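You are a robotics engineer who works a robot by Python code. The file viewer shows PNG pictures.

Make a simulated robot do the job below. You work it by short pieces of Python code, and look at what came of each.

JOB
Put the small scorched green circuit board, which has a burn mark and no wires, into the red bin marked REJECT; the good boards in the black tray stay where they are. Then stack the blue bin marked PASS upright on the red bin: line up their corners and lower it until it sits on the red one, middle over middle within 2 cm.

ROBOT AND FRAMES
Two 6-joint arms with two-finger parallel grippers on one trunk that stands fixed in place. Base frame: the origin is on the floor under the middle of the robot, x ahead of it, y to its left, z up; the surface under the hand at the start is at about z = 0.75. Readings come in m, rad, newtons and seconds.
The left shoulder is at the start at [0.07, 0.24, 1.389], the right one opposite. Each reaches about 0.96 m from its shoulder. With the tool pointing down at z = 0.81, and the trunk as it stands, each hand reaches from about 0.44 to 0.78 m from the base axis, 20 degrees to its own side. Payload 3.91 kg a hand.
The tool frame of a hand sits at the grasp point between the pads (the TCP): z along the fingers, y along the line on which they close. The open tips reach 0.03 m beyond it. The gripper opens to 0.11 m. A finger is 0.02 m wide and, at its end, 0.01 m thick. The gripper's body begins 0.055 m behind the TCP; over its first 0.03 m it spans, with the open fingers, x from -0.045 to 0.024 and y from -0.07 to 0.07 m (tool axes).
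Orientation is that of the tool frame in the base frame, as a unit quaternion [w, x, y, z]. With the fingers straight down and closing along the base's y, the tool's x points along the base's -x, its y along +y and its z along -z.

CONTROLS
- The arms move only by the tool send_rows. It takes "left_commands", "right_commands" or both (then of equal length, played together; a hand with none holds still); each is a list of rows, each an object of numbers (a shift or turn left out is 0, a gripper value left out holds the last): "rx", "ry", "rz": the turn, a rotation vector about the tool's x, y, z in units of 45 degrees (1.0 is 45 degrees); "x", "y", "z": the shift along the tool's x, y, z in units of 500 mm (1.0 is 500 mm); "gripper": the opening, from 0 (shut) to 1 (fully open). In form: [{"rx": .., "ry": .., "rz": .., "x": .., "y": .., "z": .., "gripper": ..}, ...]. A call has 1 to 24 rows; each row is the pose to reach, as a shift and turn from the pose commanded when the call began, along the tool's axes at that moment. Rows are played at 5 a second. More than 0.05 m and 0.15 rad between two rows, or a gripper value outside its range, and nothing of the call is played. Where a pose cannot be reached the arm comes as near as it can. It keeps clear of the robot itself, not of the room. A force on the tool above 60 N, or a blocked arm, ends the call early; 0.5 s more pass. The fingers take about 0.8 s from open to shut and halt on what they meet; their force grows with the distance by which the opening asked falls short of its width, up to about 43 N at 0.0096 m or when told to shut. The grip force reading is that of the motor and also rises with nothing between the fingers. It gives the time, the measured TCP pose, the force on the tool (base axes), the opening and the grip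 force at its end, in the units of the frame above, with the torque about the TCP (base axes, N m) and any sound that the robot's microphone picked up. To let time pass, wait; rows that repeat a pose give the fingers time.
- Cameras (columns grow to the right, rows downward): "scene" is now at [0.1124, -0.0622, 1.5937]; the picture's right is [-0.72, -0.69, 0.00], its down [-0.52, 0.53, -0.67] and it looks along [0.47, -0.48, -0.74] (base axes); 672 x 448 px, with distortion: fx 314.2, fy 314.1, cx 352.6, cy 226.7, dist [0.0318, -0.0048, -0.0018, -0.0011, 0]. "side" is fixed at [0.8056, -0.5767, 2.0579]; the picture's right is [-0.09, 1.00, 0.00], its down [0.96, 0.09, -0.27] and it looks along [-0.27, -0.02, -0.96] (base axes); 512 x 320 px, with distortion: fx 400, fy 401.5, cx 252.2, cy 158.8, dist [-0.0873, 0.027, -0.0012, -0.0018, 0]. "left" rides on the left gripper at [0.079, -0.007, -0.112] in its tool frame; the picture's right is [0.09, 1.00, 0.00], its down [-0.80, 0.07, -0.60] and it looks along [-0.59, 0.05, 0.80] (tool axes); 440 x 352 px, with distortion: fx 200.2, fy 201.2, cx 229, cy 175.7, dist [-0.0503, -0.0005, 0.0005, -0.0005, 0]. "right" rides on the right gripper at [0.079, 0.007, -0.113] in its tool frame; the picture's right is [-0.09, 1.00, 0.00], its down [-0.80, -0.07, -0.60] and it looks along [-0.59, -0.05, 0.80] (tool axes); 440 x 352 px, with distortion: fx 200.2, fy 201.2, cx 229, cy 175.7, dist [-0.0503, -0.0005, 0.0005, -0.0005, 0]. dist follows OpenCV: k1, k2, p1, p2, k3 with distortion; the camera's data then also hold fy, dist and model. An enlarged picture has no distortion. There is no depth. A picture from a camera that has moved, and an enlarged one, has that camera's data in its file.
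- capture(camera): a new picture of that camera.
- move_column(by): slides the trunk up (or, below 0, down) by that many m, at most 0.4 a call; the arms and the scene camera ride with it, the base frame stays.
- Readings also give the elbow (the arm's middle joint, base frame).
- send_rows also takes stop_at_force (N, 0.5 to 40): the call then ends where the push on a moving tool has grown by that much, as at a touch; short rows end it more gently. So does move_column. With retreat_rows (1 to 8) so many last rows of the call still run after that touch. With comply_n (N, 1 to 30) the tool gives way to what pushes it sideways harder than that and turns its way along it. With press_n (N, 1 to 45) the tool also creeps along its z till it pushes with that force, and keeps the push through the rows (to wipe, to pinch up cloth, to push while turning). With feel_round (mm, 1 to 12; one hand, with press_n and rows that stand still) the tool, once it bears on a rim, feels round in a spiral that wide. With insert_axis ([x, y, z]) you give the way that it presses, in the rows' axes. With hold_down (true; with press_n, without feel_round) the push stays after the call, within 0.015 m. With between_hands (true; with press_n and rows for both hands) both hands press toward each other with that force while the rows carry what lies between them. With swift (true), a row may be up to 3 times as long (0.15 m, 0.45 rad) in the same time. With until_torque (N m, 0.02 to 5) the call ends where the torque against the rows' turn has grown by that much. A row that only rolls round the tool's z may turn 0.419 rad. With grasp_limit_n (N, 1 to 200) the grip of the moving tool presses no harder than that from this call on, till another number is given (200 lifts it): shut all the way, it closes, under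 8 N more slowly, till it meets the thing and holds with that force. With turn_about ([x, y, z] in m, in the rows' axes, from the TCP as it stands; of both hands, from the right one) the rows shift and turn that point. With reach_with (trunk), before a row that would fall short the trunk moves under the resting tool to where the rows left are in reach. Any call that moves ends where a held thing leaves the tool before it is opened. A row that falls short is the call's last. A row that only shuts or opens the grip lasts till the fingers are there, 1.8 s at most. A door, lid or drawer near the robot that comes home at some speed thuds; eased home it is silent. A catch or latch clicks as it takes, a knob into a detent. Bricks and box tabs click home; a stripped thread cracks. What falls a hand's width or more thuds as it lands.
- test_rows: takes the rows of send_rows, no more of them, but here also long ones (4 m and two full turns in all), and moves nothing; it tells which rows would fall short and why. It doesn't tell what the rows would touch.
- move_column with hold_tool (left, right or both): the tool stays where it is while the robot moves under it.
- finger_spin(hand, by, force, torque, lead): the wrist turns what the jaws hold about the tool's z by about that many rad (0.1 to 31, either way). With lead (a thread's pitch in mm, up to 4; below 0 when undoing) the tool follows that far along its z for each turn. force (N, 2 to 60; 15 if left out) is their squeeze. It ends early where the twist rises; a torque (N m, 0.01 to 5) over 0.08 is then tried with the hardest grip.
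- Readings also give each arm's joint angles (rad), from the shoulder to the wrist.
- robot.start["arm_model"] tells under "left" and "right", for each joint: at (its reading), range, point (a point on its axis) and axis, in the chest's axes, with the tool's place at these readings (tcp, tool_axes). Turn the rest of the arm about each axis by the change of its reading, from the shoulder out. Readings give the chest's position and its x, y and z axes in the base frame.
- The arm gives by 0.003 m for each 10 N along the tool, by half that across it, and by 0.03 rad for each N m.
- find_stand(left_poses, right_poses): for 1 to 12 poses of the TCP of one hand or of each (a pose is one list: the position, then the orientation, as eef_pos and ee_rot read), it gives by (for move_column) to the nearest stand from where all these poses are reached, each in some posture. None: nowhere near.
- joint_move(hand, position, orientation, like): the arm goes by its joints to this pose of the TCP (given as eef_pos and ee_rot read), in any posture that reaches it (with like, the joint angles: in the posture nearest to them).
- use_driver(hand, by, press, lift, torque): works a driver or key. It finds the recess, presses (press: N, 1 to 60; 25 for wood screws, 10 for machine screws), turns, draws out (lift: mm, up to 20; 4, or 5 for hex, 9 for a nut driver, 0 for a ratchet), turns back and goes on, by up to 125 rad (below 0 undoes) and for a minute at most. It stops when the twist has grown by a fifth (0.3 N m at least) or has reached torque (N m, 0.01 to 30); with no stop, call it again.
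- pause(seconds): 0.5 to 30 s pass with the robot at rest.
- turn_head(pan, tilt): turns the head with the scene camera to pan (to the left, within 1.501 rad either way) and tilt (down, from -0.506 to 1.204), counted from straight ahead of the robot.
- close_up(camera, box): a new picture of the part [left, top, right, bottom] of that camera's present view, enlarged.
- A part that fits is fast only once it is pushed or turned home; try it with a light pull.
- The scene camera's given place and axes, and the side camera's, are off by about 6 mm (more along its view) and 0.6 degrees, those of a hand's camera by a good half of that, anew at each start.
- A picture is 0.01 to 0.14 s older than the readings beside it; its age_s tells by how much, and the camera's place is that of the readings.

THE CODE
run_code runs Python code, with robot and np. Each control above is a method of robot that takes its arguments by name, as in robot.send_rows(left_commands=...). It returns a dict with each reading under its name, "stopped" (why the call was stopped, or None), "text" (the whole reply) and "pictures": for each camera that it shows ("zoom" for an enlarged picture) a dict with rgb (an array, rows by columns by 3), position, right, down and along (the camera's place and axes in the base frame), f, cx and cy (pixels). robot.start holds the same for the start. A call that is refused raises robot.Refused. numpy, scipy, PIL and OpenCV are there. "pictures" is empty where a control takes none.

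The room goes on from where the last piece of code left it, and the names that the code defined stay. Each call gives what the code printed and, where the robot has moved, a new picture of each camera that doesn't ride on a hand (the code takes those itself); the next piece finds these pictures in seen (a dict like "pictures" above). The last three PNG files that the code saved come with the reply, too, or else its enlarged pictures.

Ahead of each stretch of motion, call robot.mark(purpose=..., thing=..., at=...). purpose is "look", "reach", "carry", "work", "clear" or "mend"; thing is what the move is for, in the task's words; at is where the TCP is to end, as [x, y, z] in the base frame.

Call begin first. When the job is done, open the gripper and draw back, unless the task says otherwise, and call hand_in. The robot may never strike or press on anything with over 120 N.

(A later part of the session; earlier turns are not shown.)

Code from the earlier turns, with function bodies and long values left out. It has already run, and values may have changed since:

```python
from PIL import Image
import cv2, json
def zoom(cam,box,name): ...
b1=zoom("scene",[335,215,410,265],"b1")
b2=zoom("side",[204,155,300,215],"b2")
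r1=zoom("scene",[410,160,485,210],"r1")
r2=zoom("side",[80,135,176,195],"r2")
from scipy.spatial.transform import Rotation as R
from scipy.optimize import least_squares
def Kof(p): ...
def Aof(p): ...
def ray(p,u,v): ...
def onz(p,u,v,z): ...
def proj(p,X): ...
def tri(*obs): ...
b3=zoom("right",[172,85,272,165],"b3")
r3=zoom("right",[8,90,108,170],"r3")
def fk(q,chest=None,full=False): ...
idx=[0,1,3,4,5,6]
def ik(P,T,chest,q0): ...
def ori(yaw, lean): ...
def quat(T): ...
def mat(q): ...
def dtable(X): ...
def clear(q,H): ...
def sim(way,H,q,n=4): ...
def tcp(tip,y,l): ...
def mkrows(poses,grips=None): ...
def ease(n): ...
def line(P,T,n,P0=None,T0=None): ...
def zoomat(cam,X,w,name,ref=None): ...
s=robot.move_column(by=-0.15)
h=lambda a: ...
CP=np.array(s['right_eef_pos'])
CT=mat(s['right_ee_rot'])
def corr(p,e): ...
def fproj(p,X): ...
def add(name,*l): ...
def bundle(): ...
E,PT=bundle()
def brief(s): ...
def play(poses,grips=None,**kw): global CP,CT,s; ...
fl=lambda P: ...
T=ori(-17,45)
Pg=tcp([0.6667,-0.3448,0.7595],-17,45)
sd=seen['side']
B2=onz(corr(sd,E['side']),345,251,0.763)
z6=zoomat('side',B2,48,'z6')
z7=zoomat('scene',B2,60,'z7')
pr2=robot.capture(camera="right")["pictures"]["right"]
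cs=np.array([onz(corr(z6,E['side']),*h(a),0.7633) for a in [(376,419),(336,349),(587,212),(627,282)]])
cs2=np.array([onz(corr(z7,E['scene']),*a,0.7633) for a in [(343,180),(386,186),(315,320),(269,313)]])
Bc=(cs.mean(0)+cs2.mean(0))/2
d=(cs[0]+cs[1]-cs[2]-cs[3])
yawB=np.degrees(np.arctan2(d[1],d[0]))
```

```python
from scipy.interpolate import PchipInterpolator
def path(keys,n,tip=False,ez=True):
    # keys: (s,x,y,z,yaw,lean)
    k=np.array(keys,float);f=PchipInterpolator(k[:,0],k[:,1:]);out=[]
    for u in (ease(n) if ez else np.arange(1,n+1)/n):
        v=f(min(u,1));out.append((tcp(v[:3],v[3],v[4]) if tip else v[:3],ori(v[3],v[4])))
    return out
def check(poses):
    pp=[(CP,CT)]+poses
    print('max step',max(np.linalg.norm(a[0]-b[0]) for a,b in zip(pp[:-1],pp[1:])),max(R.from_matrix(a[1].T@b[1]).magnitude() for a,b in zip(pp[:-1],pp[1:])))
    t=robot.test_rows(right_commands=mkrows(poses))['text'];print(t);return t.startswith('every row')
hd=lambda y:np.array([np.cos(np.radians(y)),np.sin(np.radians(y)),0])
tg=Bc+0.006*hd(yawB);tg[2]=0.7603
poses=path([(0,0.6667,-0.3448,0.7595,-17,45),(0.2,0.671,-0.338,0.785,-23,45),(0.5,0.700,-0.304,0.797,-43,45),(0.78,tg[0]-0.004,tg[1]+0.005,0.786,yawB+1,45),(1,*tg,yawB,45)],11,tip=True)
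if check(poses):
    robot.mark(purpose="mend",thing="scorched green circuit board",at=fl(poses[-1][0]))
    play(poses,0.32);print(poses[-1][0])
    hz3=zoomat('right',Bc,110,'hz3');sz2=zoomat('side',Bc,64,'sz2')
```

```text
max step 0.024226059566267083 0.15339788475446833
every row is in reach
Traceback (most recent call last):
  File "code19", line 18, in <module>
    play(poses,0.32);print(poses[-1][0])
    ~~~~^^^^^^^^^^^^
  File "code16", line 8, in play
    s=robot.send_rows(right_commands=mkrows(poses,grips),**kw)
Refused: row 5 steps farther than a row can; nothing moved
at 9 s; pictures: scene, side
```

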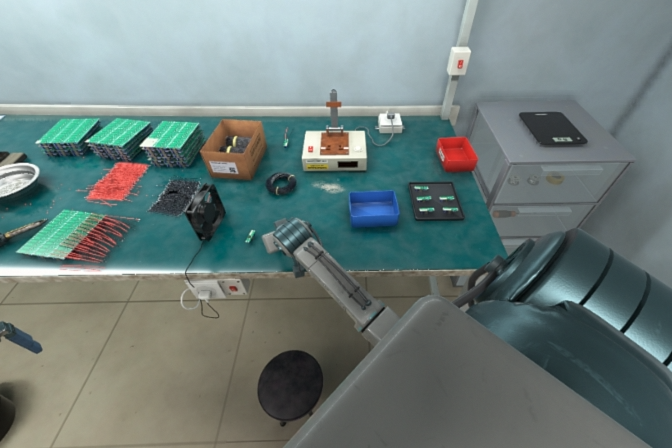

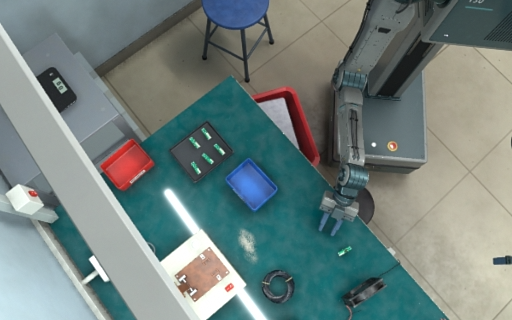

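```python
poses=path([(0,0.6667,-0.3448,0.7595,-17,45),(0.2,0.671,-0.338,0.785,-23,45),(0.5,0.700,-0.304,0.797,-43,45),(0.78,tg[0]-0.004,tg[1]+0.005,0.786,yawB+1,45),(1,*tg,yawB,45)],13,tip=True)
if check(poses):
    robot.mark(purpose="mend",thing="scorched green circuit board",at=fl(poses[-1][0]))
    play(poses,0.32);print(poses[-1][0])
    hz3=zoomat('right',Bc,110,'hz3');sz2=zoomat('side',Bc,64,'sz2')
```

```text
max step 0.02055474876232502 0.12996763828576632
every row is in reach
t 12.5 stop None pos [ 0.7178 -0.2711  0.7806] rot [ 0.334  0.445  0.811 -0.183] F [0.1, -0.5, -0.5] M [0.0, 0.01, -0.02] gap 0.0348 gf 0.0 q [0.503, -0.145, 0.0, 1.19, -0.813, -1.312, 1.107] chest 1.238
  > right joints allow a turn about the tool's z of: [1.745, -4.014]
[ 0.7165 -0.2703  0.7815]
at 13 s; pictures: scene, side, hz3.png, sz2.png
```

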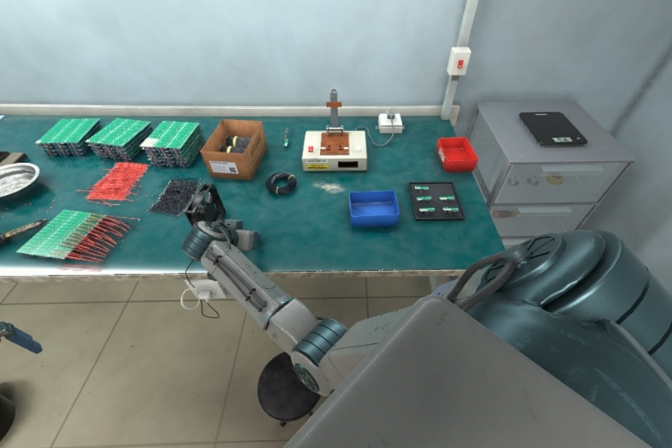

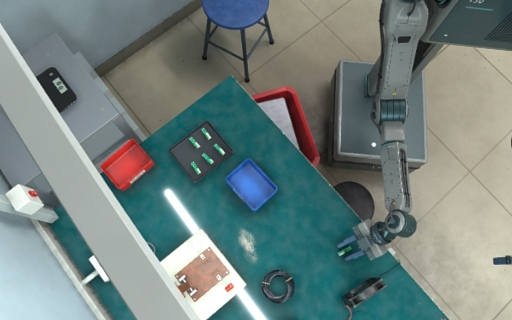

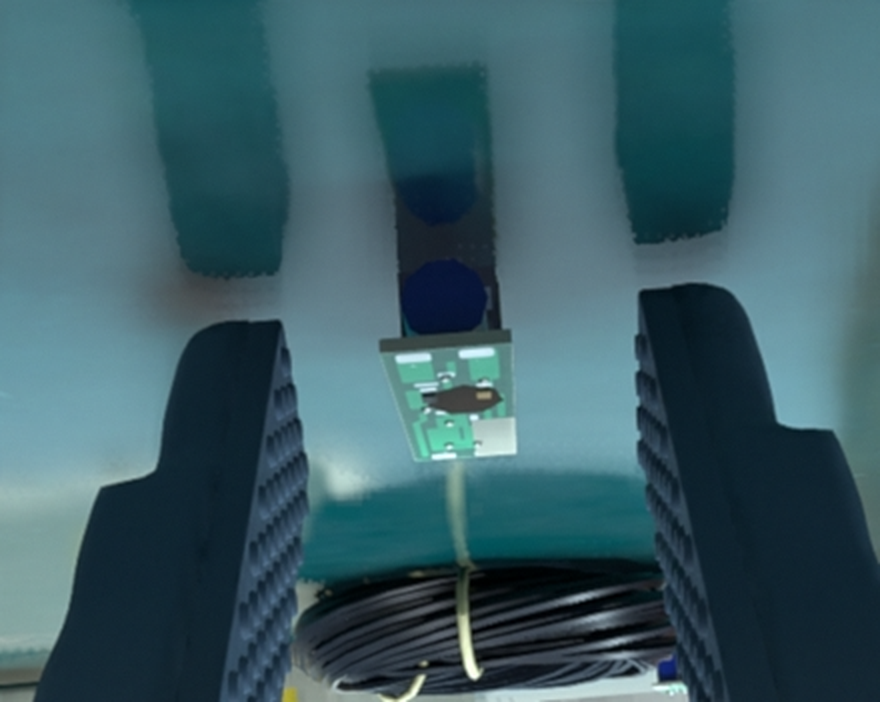

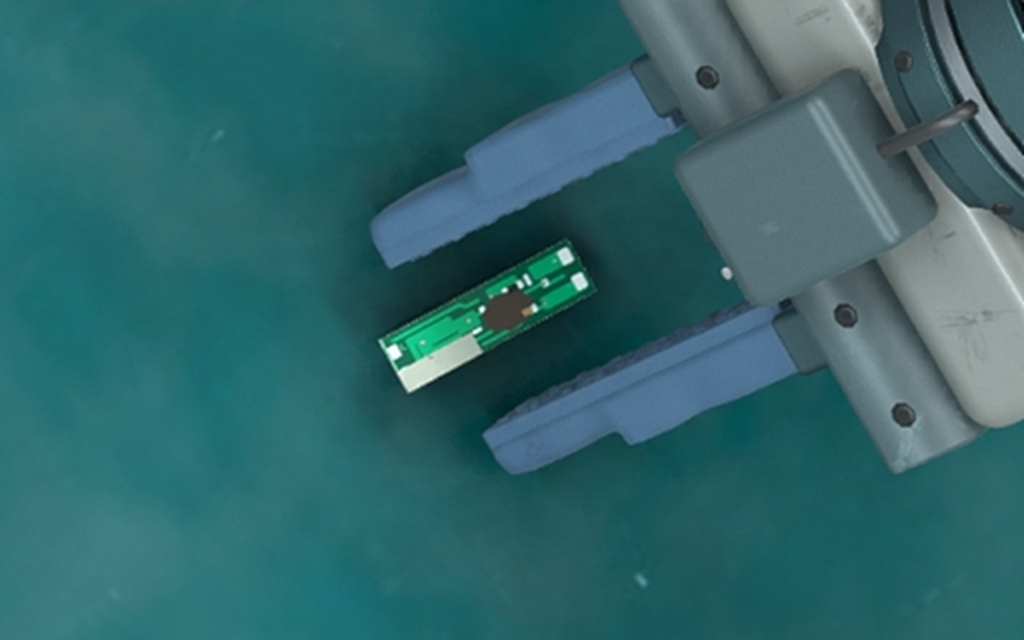

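```python
robot.mark(purpose="reach",thing="scorched green circuit board",at=fl(CP))
play([(CP,CT)],0.0,grasp_limit_n=12)
sG=s
tin=np.array([0.519,-1.012,0.764]);yin=-48
tov=tin-0.04*hd(yin)+[0,0,0.085+0.18]
poses=path([(0,*tg,yawB,45),(0.09,tg[0]-0.008,tg[1]-0.012,0.825,yawB+1,45),(0.4,0.665,-0.53,0.96,-47,45),(0.7,0.59,-0.77,1.02,-46,45),(1,*tov,yin,45)],24,tip=True)
if 0.008<s['right_finger_gap']<0.014 and check(poses):
    robot.mark(purpose="carry",thing="scorched green circuit board",at=fl(tcp(tin,yin,45)))
    play(poses)
hz4=zoomat('right',CP+0.02*CT[:,2],110,'hz4')
```

```text
t 14.9 stop None pos [ 0.7178 -0.2706  0.7808] rot [ 0.333  0.444  0.811 -0.186] F [-0.6, -0.1, 0.1] M [0.01, 0.02, 0.0] gap 0.0107 gf 17.4 q [0.504, -0.147, 0.0, 1.187, -0.82, -1.314, 1.107] chest 1.238
  > right joints allow a turn about the tool's z of: [1.745, -4.014]
max step 0.052801778336676326 0.0341423019529178
every row is in reach
Traceback (most recent call last):
  File "code21", line 10, in <module>
    play(poses)
    ~~~~^^^^^^^
  File "code16", line 8, in play
    s=robot.send_rows(right_commands=mkrows(poses,grips),**kw)
Refused: row 8 steps farther than a row can; nothing moved
at 15 s; pictures: scene, side
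```

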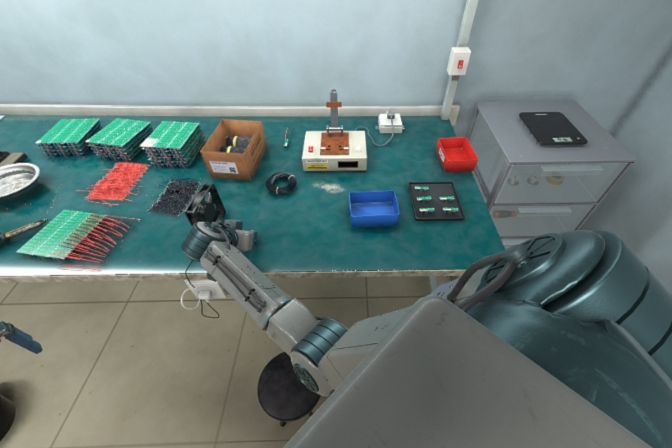

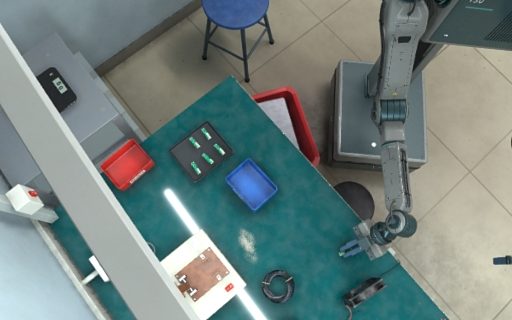

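```python
def spath(keys,dmax=0.042,amax=0.12,tip=False,ramp=3):
    D=path(keys,400,tip,ez=False);k=keys[0];D=[(tcp(k[1:4],k[4],k[5]) if tip else np.array(k[1:4]),ori(k[4],k[5]))]+D
    c=np.r_[0,np.cumsum([max(np.linalg.norm(a[0]-b[0])/dmax,R.from_matrix(a[1].T@b[1]).magnitude()/amax) for a,b in zip(D[:-1],D[1:])])]
    for n in range(1,80):
        w=np.array([min(1,(i+1)/(ramp+1),(n-i)/(ramp+1)) for i in range(n)])
        if w.sum()>=c[-1]: break
    u=np.interp(np.cumsum(w)/w.sum()*c[-1],c,np.linspace(0,1,401))
    kk=np.array(keys,float);f=PchipInterpolator(kk[:,0],kk[:,1:])
    return [(tcp(v[:3],v[3],v[4]) if tip else v[:3],ori(v[3],v[4])) for v in f(np.clip(u,0,1))]
poses=spath([(0,*tg,yawB,45),(0.09,tg[0]-0.008,tg[1]-0.012,0.825,yawB+1,45),(0.4,0.665,-0.53,0.96,-50,45),(0.7,0.59,-0.77,1.02,-48,45),(1,*tov,yin,45)],tip=True)
print(len(poses))
if len(poses)<=24 and check(poses):
    robot.mark(purpose="carry",thing="scorched green circuit board",at=fl(poses[-1][0]))
    play(poses)
hz4=zoomat('right',CP+0.02*CT[:,2],110,'hz4')
pr3=robot.capture(camera="right")["pictures"]["right"];Image.fromarray(pr3["rgb"]).resize((880,704),Image.LANCZOS).save("h3.png")
pl=robot.capture(camera="left")["pictures"]["left"];Image.fromarray(pl["rgb"]).resize((880,704),Image.LANCZOS).save("l1.png")
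```

```text
24
max step 0.04001205400891976 0.019158783199172726
every row is in reach
t 21.0 stop None pos [ 0.4776 -0.9668  1.049 ] rot [ 0.346  0.379  0.844 -0.155] F [0.0, 0.6, -0.3] M [-0.01, 0.01, -0.01] gap 0.0107 gf 17.7 q [0.155, 1.412, 0.0, 0.962, 1.126, -0.853, 0.323] chest 1.2387
  > right joints allow a turn about the tool's z of: [2.618, -3.316]
at 21 s; pictures: scene, side, hz4.png, h3.png, l1.png
```

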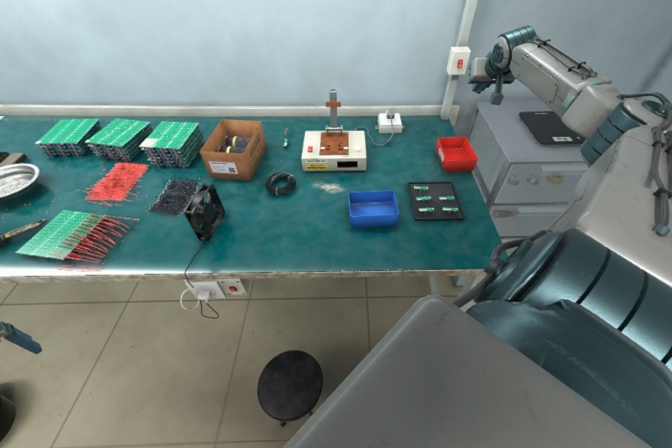

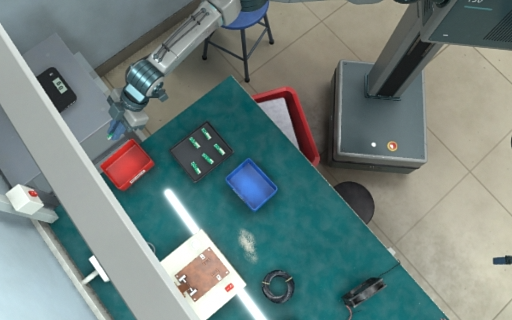

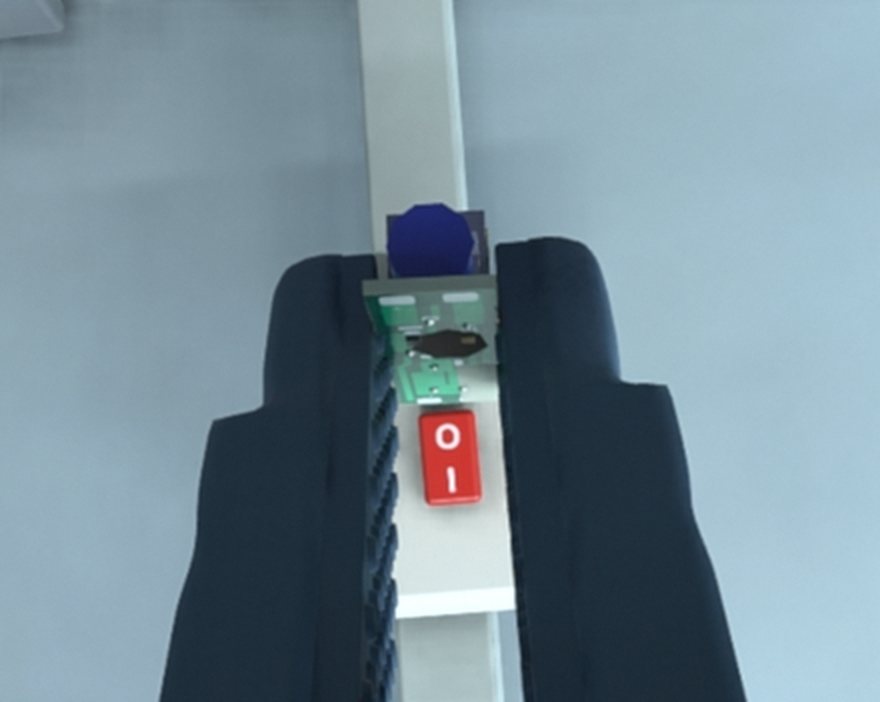

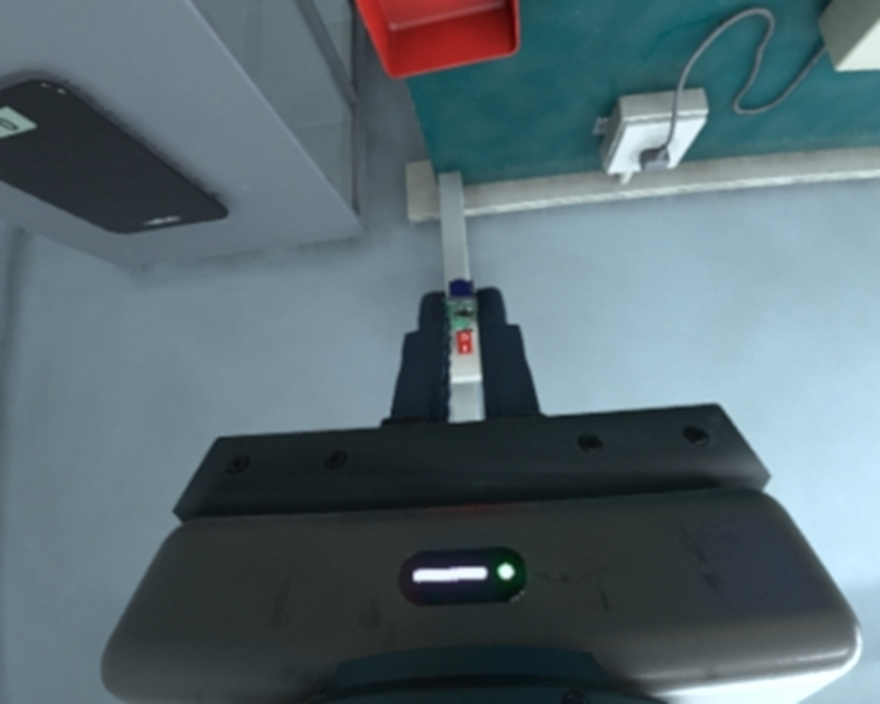

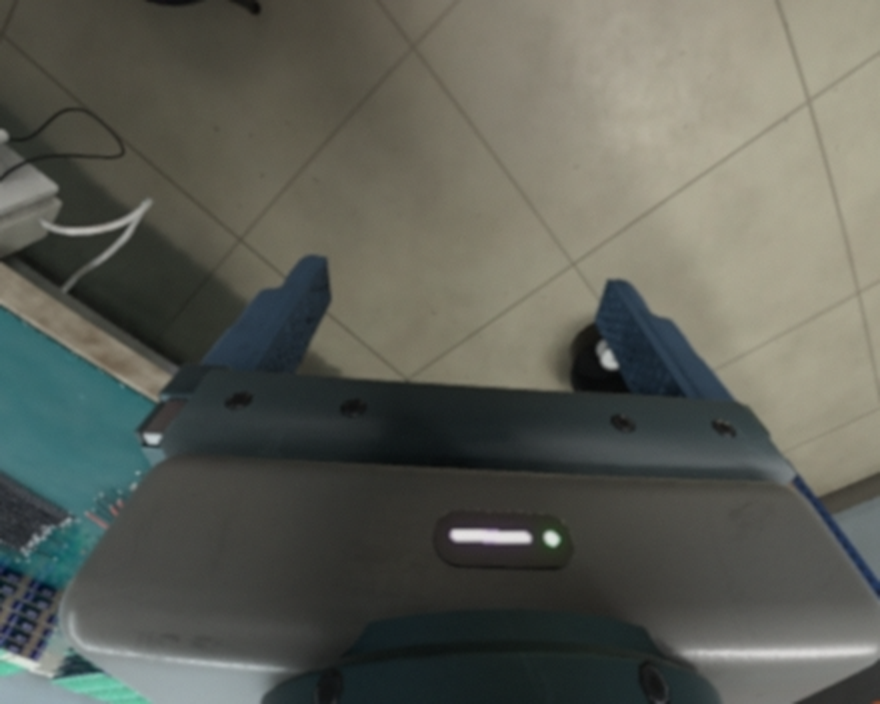

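```python
sc0=corr(robot.start['pictures']['scene'],E['scene']);sd0=corr(robot.start['pictures']['side'],E['side'])
cab=tri((sc0,494,196),(sd0,119,114));print(cab, tri((sc0,466,134),(corr(pr3,E['right']),181,115)))
hr1=zoomat('right',[0.56,-1.06,0.8],120,None,pr3)
if cab[0][1]<-1.07:
    robot.mark(purpose="carry",thing="scorched green circuit board",at=fl(CP-[0,0,0.18]))
    s=robot.move_column(by=-0.18);brief(s);CP=CP-[0,0,0.18]
RC=np.array([0.5132,-1.0166,0.78])
hr2=zoomat('right',RC,220,'hr2');sr2=zoomat('side',RC,96,'sr2');cr2=zoomat('scene',RC+[0,0,0.03],150,'cr2')
```

```text
(array([ 0.3445, -1.0707,  0.7936]), [0.0014, 0.0014]) (array([ 0.6828, -1.4747,  0.733 ]), [0.0002, 0.0002])
t 23.6 stop None pos [ 0.4784 -0.9672  0.8688] rot [ 0.346  0.379  0.844 -0.155] F [-0.3, 0.1, 0.2] M [0.03, -0.01, -0.02] gap 0.0107 gf 17.9 q [0.162, 1.41, 0.0, 0.958, 1.126, -0.857, 0.318] chest 1.0591
at 24 s; pictures: scene, side, hr2.png, sr2.png, cr2.png
```

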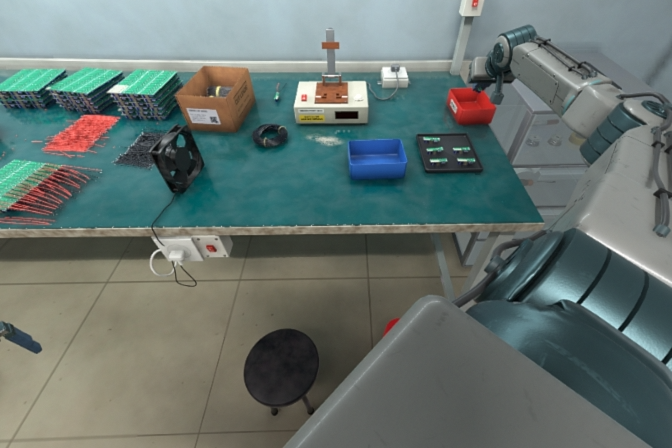

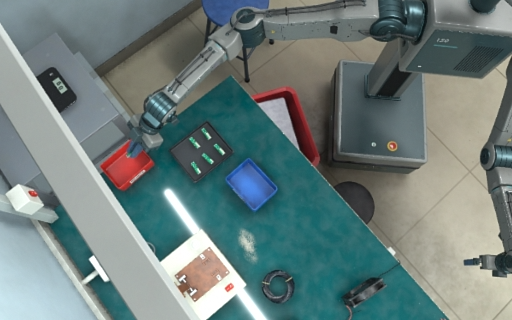

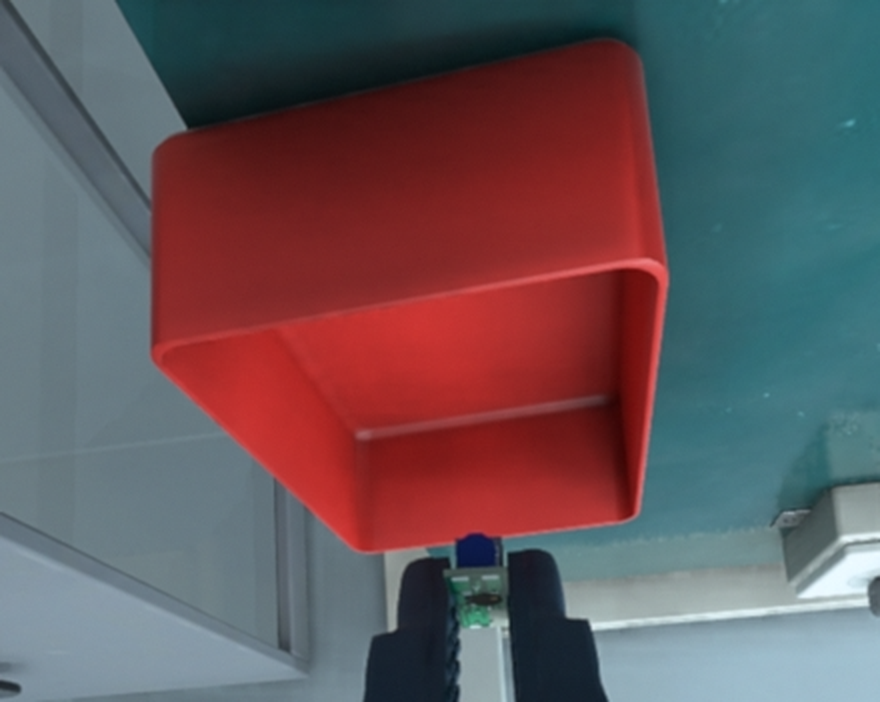

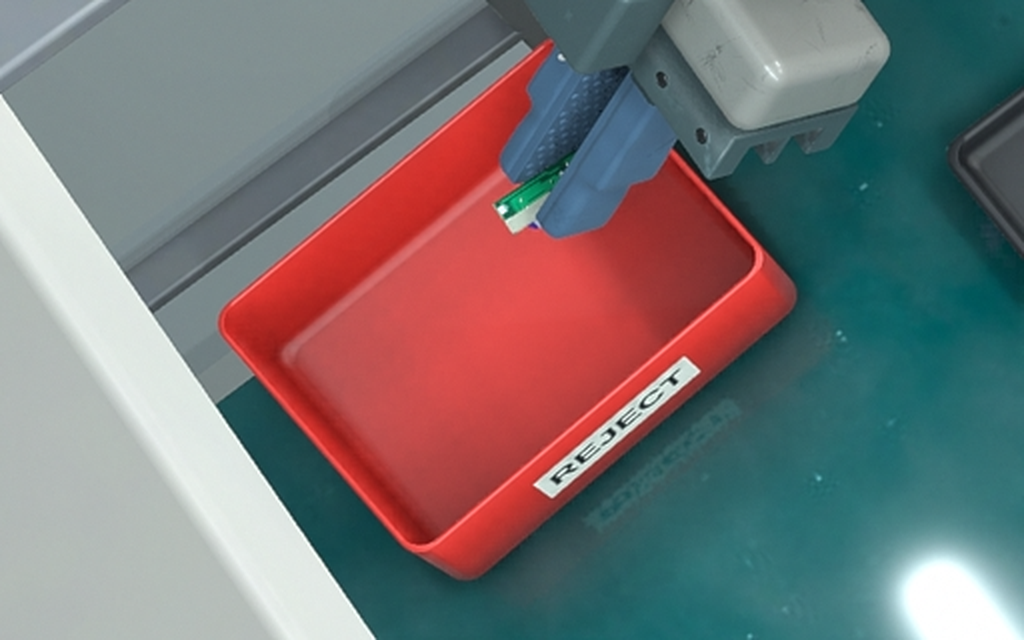

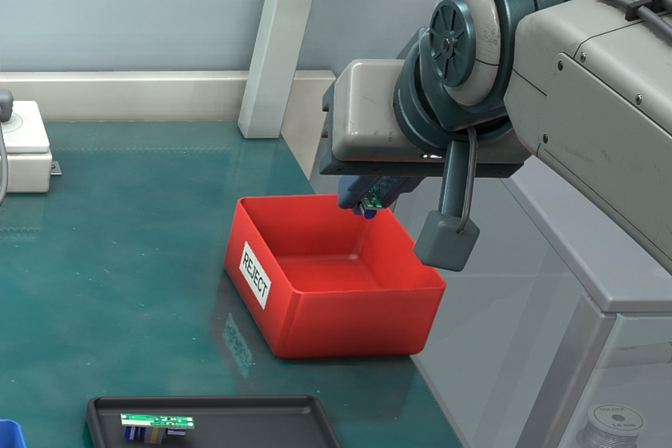

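```python
def outline(cx,cy,yaw,a,b,rc,z):
    pts=[]
    for k,(sx,sy) in enumerate([(1,1),(-1,1),(-1,-1),(1,-1)]):
        for t in np.linspace(0,np.pi/2,7)+k*np.pi/2:
            pts.append([sx*(a-rc)+rc*np.cos(t),sy*(b-rc)+rc*np.sin(t)])
    c,s_=np.cos(yaw),np.sin(yaw);p=np.array(pts)@np.array([[c,s_],[-s_,c]])+[cx,cy]
    return np.c_[p,np.full(len(p),z)]
def cmask(p,col):
    im=cv2.GaussianBlur(p['rgb'].astype(np.float32),(0,0),0.6);im=cv2.resize(im,None,fx=2,fy=2);r,g,b=im[...,0],im[...,1],im[...,2]
    m=((r>1.45*g)&(r>1.45*b)&(r>45)) if col=='r' else ((b>1.38*g)&(b>1.6*r)&(b>55))
    return m.astype(np.uint8)
def contour(p,col,n=250):
    m=cmask(p,col);c=max(cv2.findContours(m,cv2.RETR_EXTERNAL,cv2.CHAIN_APPROX_NONE)[0],key=cv2.contourArea)[:,0].astype(float)
    c=c[(c[:,0]>2)&(c[:,1]>2)&(c[:,0]<m.shape[1]-3)&(c[:,1]<m.shape[0]-3)]
    return (c[np.linspace(0,len(c)-1,n).astype(int)]-0.5)/2
def hull(uv): return uv[cv2.convexHull(uv.astype(np.float32),returnPoints=False)[:,0]]
def sdist(hl,c):
    e=np.roll(hl,-1,0)-hl;n=np.c_[e[:,1],-e[:,0]];n/=np.linalg.norm(n,axis=1)[:,None]+1e-12
    if ((hl.mean(0)-hl[0])@n[0])>0:n=-n
    return (c@n.T-(hl*n).sum(1)).max(1)
def body(x): # cx,cy,yaw,a,b,rc,ztop,zbot,taper
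    return np.vstack([outline(*x[:6],x[6]),outline(x[0],x[1],x[2],x[3]-x[8],x[4]-x[8],x[5],x[7])])
def fitbin(views,col,x0,free,name=None):
    V=[(corr(p,E[c]),contour(p,col)) for c,p in views];x0=np.array(x0,float)
    def f(y):
        x=x0.copy();x[free]=y;B=body(x)
        return np.concatenate([sdist(hull(fproj(p,B)),c) for p,c in V])
    y=x0[free]
    for fs in (4,1): so=least_squares(f,y,loss='cauchy',f_scale=fs,x_scale=0.001,diff_step=None);y=so.x
    x=x0.copy();x[free]=y;print(x,'yaw',np.degrees(x[2]),'med',np.median(np.abs(so.fun.reshape(len(V),-1)),axis=1))
    if name:
        ims=[]
        for p,c in V:
            im=np.ascontiguousarray(p['rgb']).copy();B=fproj(p,body(x))
            for o in (B[:28],hull(B)): cv2.polylines(im,[(o*16).astype(np.int32)],True,(255,255,0),1,cv2.LINE_AA,4)
            ims.append(cv2.resize(im,(int(im.shape[1]*400/im.shape[0]),400)))
        Image.fromarray(np.hstack(ims[:3])).save(name+'.png')
    return x
xr=fitbin([('right',hr2),('side',r2),('scene',cr2),('scene',r1),('right',r3)],'r',[0.5132,-1.0166,np.radians(-41.6),0.07,0.0525,0.008,0.8,0.75,0],list(range(9)),'fr')
xb=fitbin([('scene',b1),('side',b2),('right',b3)],'b',[0.542,-0.599,np.radians(47.8),0.07,0.0525,0.008,0.8,0.75,0],list(range(9)),'fb')
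for v in [('right',hr2),('side',r2),('scene',cr2),('scene',r1),('right',r3)]: fitbin([v],'r',xr,[0,1,2])
```

```text
[ 0.5134 -1.0156 -0.733   0.071   0.0531  0.008   0.7992  0.752   0.0011] yaw -41.999293846793506 med [0.5784 0.6596 0.6448 0.499  0.5309]
[ 0.5421 -0.5996  0.8357  0.0715  0.0539  0.0104  0.7969  0.7527  0.0012] yaw 47.884248856451734 med [0.5961 0.341  0.3478]
[ 0.5136 -1.0152 -0.7295  0.071   0.0531  0.008   0.7992  0.752   0.0011] yaw -41.79594522236157 med [0.5393]
[ 0.5132 -1.0163 -0.7249  0.071   0.0531  0.008   0.7992  0.752   0.0011] yaw -41.53441315095644 med [0.151]
[ 0.5141 -1.016  -0.7339  0.071   0.0531  0.008   0.7992  0.752   0.0011] yaw -42.05113177989923 med [0.3506]
[ 0.5133 -1.0153 -0.7318  0.071   0.0531  0.008   0.7992  0.752   0.0011] yaw -41.92667976393318 med [0.3752]
[ 0.513  -1.0158 -0.7325  0.071   0.0531  0.008   0.7992  0.752   0.0011] yaw -41.96999365152653 med [0.3595]
at 24 s; pictures: fr.png, fb.png
```

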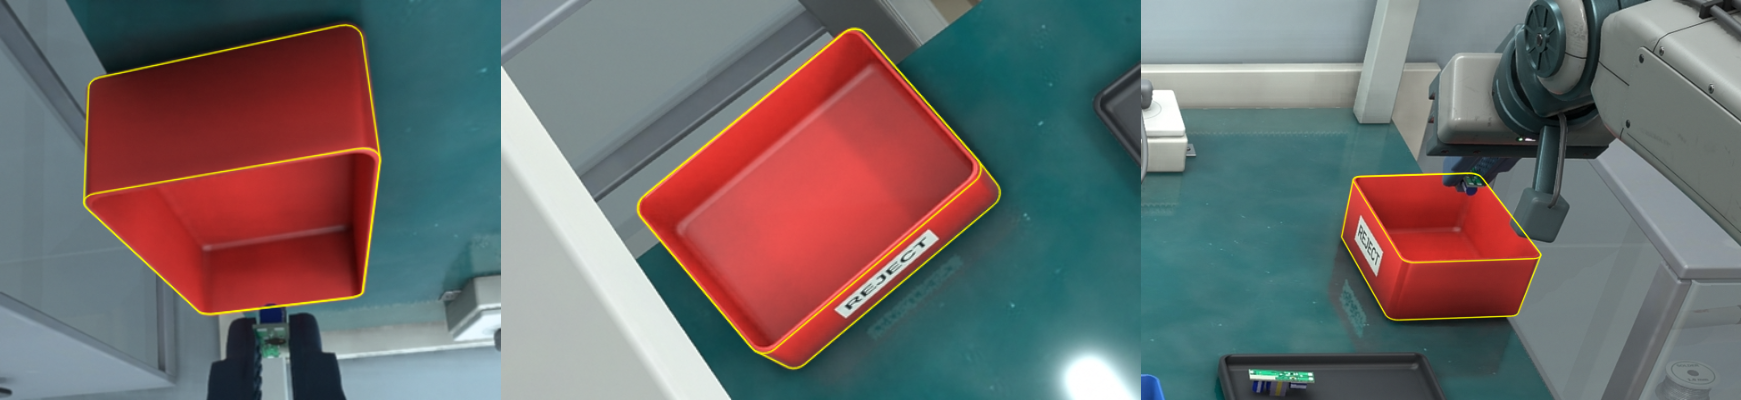

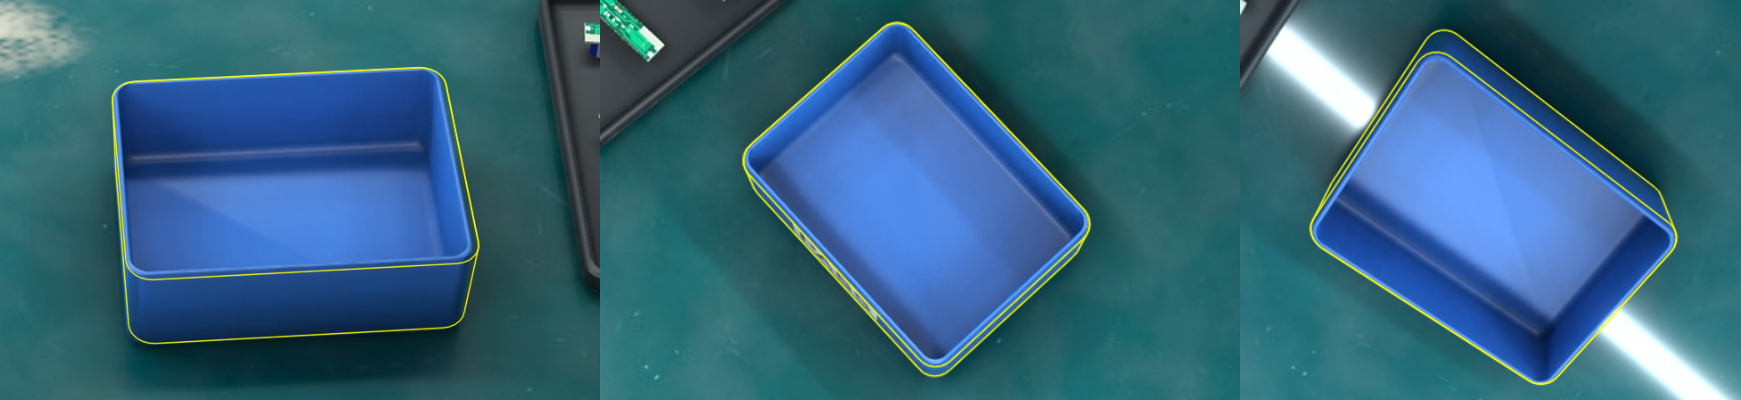

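```python
t0=CP+0.03*CT[:,2];tin=np.array([0.519,-1.012,0.7645])
poses=path([(0,*t0,yin,45),(0.5,*(tin-0.010*hd(yin)+[0,0,0.045]),yin,45),(1,*tin,yin,45)],9,tip=True)
if check(poses):
    robot.mark(purpose="carry",thing="scorched green circuit board",at=fl(poses[-1][0]))
    play(poses);print(CP)
hr3=zoomat('right',RC,220,'hr3');sr3=zoomat('side',RC,96,'sr3');cr3=zoomat('scene',RC+[0,0,0.03],120,'cr3')
```

```text
max step 0.013524058921963532 0.0
every row is in reach
t 25.9 stop None pos [ 0.5022 -0.9962  0.7836] rot [ 0.35   0.377  0.843 -0.156] F [-0.2, -0.4, 2.7] M [-0.02, 0.02, 0.02] gap 0.0107 gf 17.6 q [0.628, 1.126, 0.0, 0.56, 0.85, -0.801, -0.042] chest 1.0588
  > right joints allow a turn about the tool's z of: [2.967, -2.967]
[ 0.5048 -0.9962  0.7857]
at 26 s; pictures: scene, side, hr3.png, sr3.png, cr3.png
```

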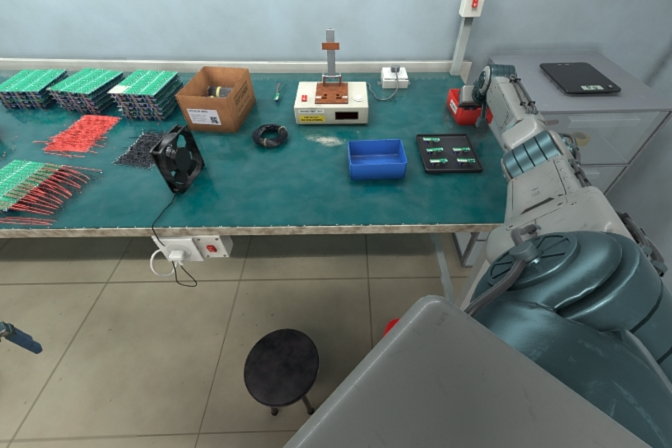

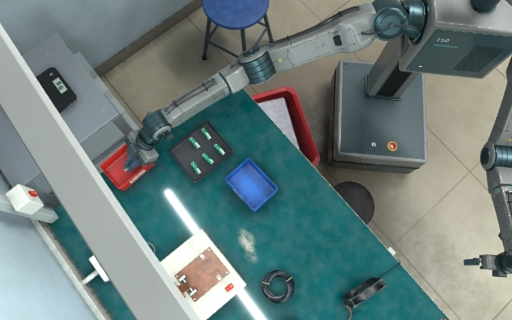

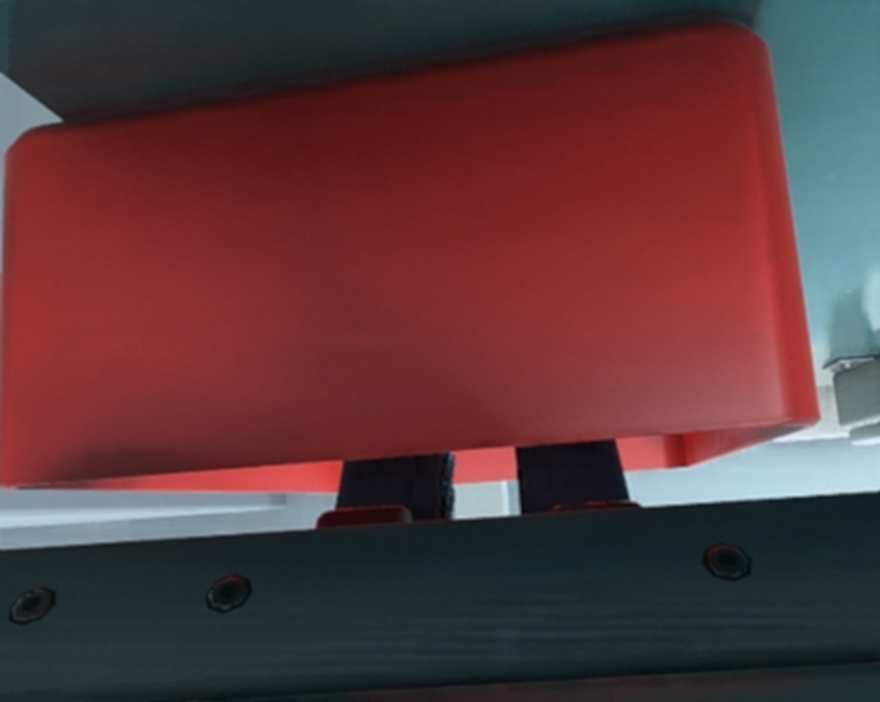

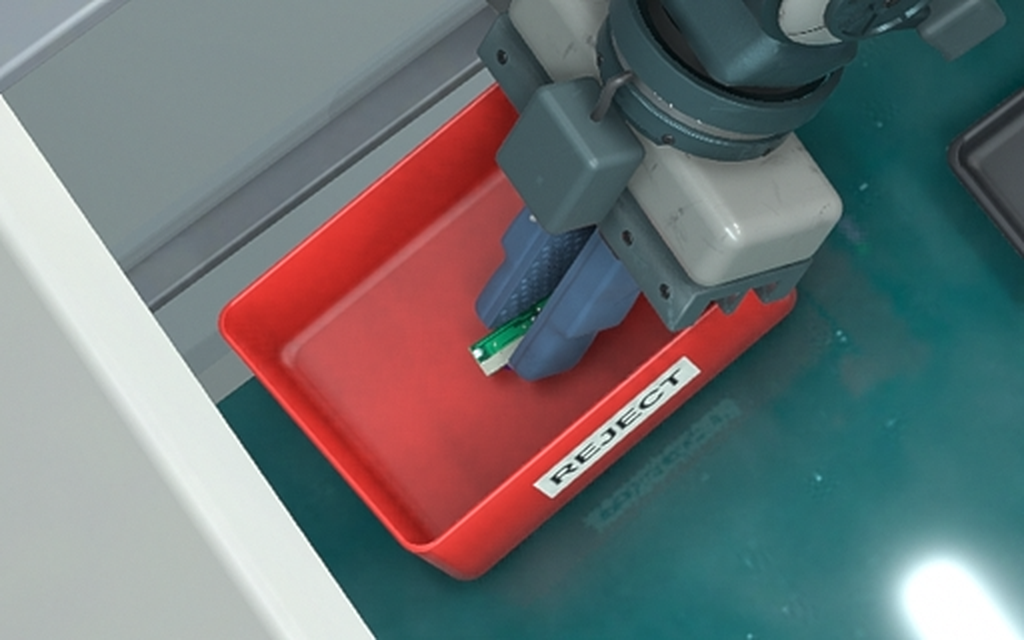

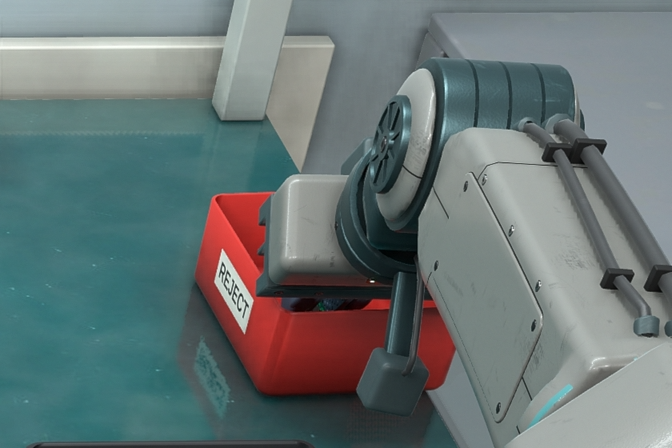

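```python
yb=47.9;yr=-41.9;BC=np.array([0.542,-0.5996,0]);RC=np.array([0.5135,-1.0156,0])
tb=BC+0.0513*hd(yb+90)+0.012*hd(yb)+[0,0,0.770];tr=RC+0.0513*hd(yr+90)+0.012*hd(yr)+[0,0,0.820];print(tb,tr)
def simp(poses,H,q):
    for P_,T_ in poses:
        q,e=ik(P_,T_,H,q);print(P_,q[idx],round(e,4),round(clear(q,H),3))
    return q
up=0.18
k1=[(0,*(tin+[0,0,up]),yin,45),(0.35,0.575,-0.83,0.91,-12,45),(0.7,0.55,-0.64,0.865,28,45),(1,*(tb+[0,0,0.06]-0.012*hd(yb)),yb,45)]
p1=spath(k1,tip=True);print(len(p1));q=simp(p1[::2]+p1[-1:],1.059+up,s['right_joint angles'])
k2=[(0,*tb,yb,45),(0.12,*(tb+[0.008,-0.003,0.055]),yb-1,45),(0.4,0.59,-0.66,0.90,22,45),(0.7,0.61,-0.83,0.965,-12,45),(1,*(tr+[0,0,0.17]),yr,45)]
p2=spath(k2,tip=True);print(len(p2));q=simp(p2[::2]+p2[-1:],1.059+up,q)
simp([(tcp(tr,yr,45),ori(yr,45))],1.089,q)
```

```text
[ 0.512  -0.5563  0.77  ] [ 0.5567 -0.9854  0.82  ]
17
[ 0.5091 -0.9877  0.9642] [ 0.631   1.1163  0.5658  0.864  -0.8039 -0.074 ] 0.0 0.344
[ 0.5283 -0.9458  0.9565] [ 0.4566  1.1375  0.7475  1.0207 -0.8112 -0.0968] 0.0 0.335
[ 0.5487 -0.8809  0.9434] [ 0.2727  1.1653  0.9402  1.2388 -0.7907 -0.2165] 0.0 0.328
[ 0.5541 -0.818   0.9295] [ 0.1109  1.2028  1.0903  1.468  -0.7554 -0.3937] 0.0 0.314
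[ 0.5491 -0.7556  0.9153] [-0.0324  1.2419  1.2165  1.6949 -0.7285 -0.6125] 0.0 0.3
[ 0.5405 -0.6948  0.9002] [-0.1135  1.2486  1.3119  1.8529 -0.7569 -0.8403] 0.0 0.285
[ 0.5282 -0.6396  0.8821] [-0.1321  1.2112  1.3717  1.9166 -0.8528 -1.0455] 0.0 0.266
[ 0.5062 -0.5961  0.8623] [-0.1657  1.1806  1.4192  1.9563 -0.9403 -1.2184] 0.0 0.247
[ 0.4897 -0.5809  0.8512] [-0.2051  1.1799  1.4391  1.9912 -0.9655 -1.3073] 0.0 0.236
[ 0.4897 -0.5809  0.8512] [-0.2051  1.1799  1.4391  1.9912 -0.9655 -1.3073] 0.0 0.236
18
[ 0.4982 -0.5721  0.8013] [-0.1008  1.0149  1.3485  1.825  -1.038  -1.3301] 0.0 0.186
[ 0.507  -0.5757  0.8509] [-0.1238  1.1199  1.4254  1.8883 -1.0042 -1.2384] 0.0 0.235
[ 0.5464 -0.6202  0.8947] [-0.0192  1.1512  1.3745  1.8114 -0.9643 -1.0186] 0.0 0.279
[ 0.5712 -0.6717  0.9234] [ 0.0682  1.1638  1.3068  1.6941 -0.9204 -0.8031] 0.0 0.308
[ 0.5813 -0.7309  0.953 ] [ 0.1416  1.1897  1.2303  1.574  -0.8905 -0.5964] 0.0 0.335
[ 0.5878 -0.7942  0.9773] [ 0.2811  1.1701  1.1082  1.3852 -0.9155 -0.4197] 0.0 0.342
[ 0.5869 -0.8575  0.9937] [ 0.4523  1.1308  0.951   1.1661 -0.9426 -0.2863] 0.0 0.343
[ 0.5669 -0.9218  1.0064] [ 0.6041  1.116   0.7788  0.97   -0.9367 -0.1779] 0.0 0.354
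[ 0.5458 -0.9629  1.0108] [ 0.7186  1.1091  0.6384  0.8427 -0.914  -0.1354] 0.0 0.365
[ 0.5409 -0.9713  1.0112] [ 0.7476  1.1071  0.6032  0.8145 -0.9062 -0.1314] 0.0 0.367
[ 0.5409 -0.9713  0.8412] [ 0.735   1.092   0.573   0.8265 -0.8679 -0.1488] 0.0 0.207
at 26 s; pictures: none, as the robot has not moved
```

```python
robot.mark(purpose="clear",thing="scorched green circuit board",at=fl(CP+[0,0,up]))
play([(CP,CT)],0.29)
s=robot.move_column(by=up);brief(s);CP=CP+[0,0,up]
sr4=zoomat('side',RC+[0,0,0.78],96,'sr4')
sb4=zoomat('side',BC+[0,0,0.78],96,None);cb4=zoomat('scene',BC+[0,0,0.78],90,None)
xb0=np.array([*BC[:2],np.radians(yb),*xr[3:]])
xb1=fitbin([('side',sb4),('scene',cb4)],'b',xb0,[0,1,2])
if s['stopped'] is None and np.linalg.norm(xb1[:2]-BC[:2])<0.004 and check(p1):
    robot.mark(purpose="reach",thing="blue bin marked PASS",at=fl(p1[-1][0]))
    play(p1);print(CP)
    hb5=zoomat('right',BC+[0,0,0.78],260,'hb5');sb5=zoomat('side',BC+[0,0,0.78],96,'sb5')
```

```text
t 27.3 stop None pos [ 0.5035 -0.9958  0.7827] rot [ 0.349  0.377  0.844 -0.156] F [-0.1, 0.1, -0.1] M [0.0, 0.01, 0.03] gap 0.0316 gf 0.0 q [0.635, 1.124, 0.0, 0.555, 0.848, -0.801, -0.045] chest 1.0582
  > right joints allow a turn about the tool's z of: [2.967, -2.967]
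t 30.1 stop None pos [ 0.5044 -0.9977  0.9605] rot [ 0.349  0.377  0.844 -0.156] F [0.6, -0.1, 0.5] M [0.0, 0.0, 0.03] gap 0.0316 gf 0.1 q [0.634, 1.124, 0.0, 0.557, 0.848, -0.801, -0.045] chest 1.2389
[ 0.5415 -0.5984  0.8369  0.071   0.0531  0.008   0.7992  0.752   0.0011] yaw 47.948966179904744 med [1.4457 0.948 ]
max step 0.035465588554788964 0.11955642451352073
every row is in reach
t 34.0 stop None pos [ 0.4897 -0.5816  0.8506] rot [ 0.349 -0.374  0.845  0.155] F [-0.7, -0.2, -0.2] M [-0.02, -0.04, 0.0] gap 0.0316 gf 0.1 q [-0.229, 1.201, 0.0, 1.456, 2.012, -0.941, -1.307] chest 1.2384
  > right joints allow a turn about the tool's z of: [4.189, -1.571]
[ 0.4897 -0.5809  0.8512]
at 34 s; pictures: scene, side, sr4.png, hb5.png, sb5.png
```

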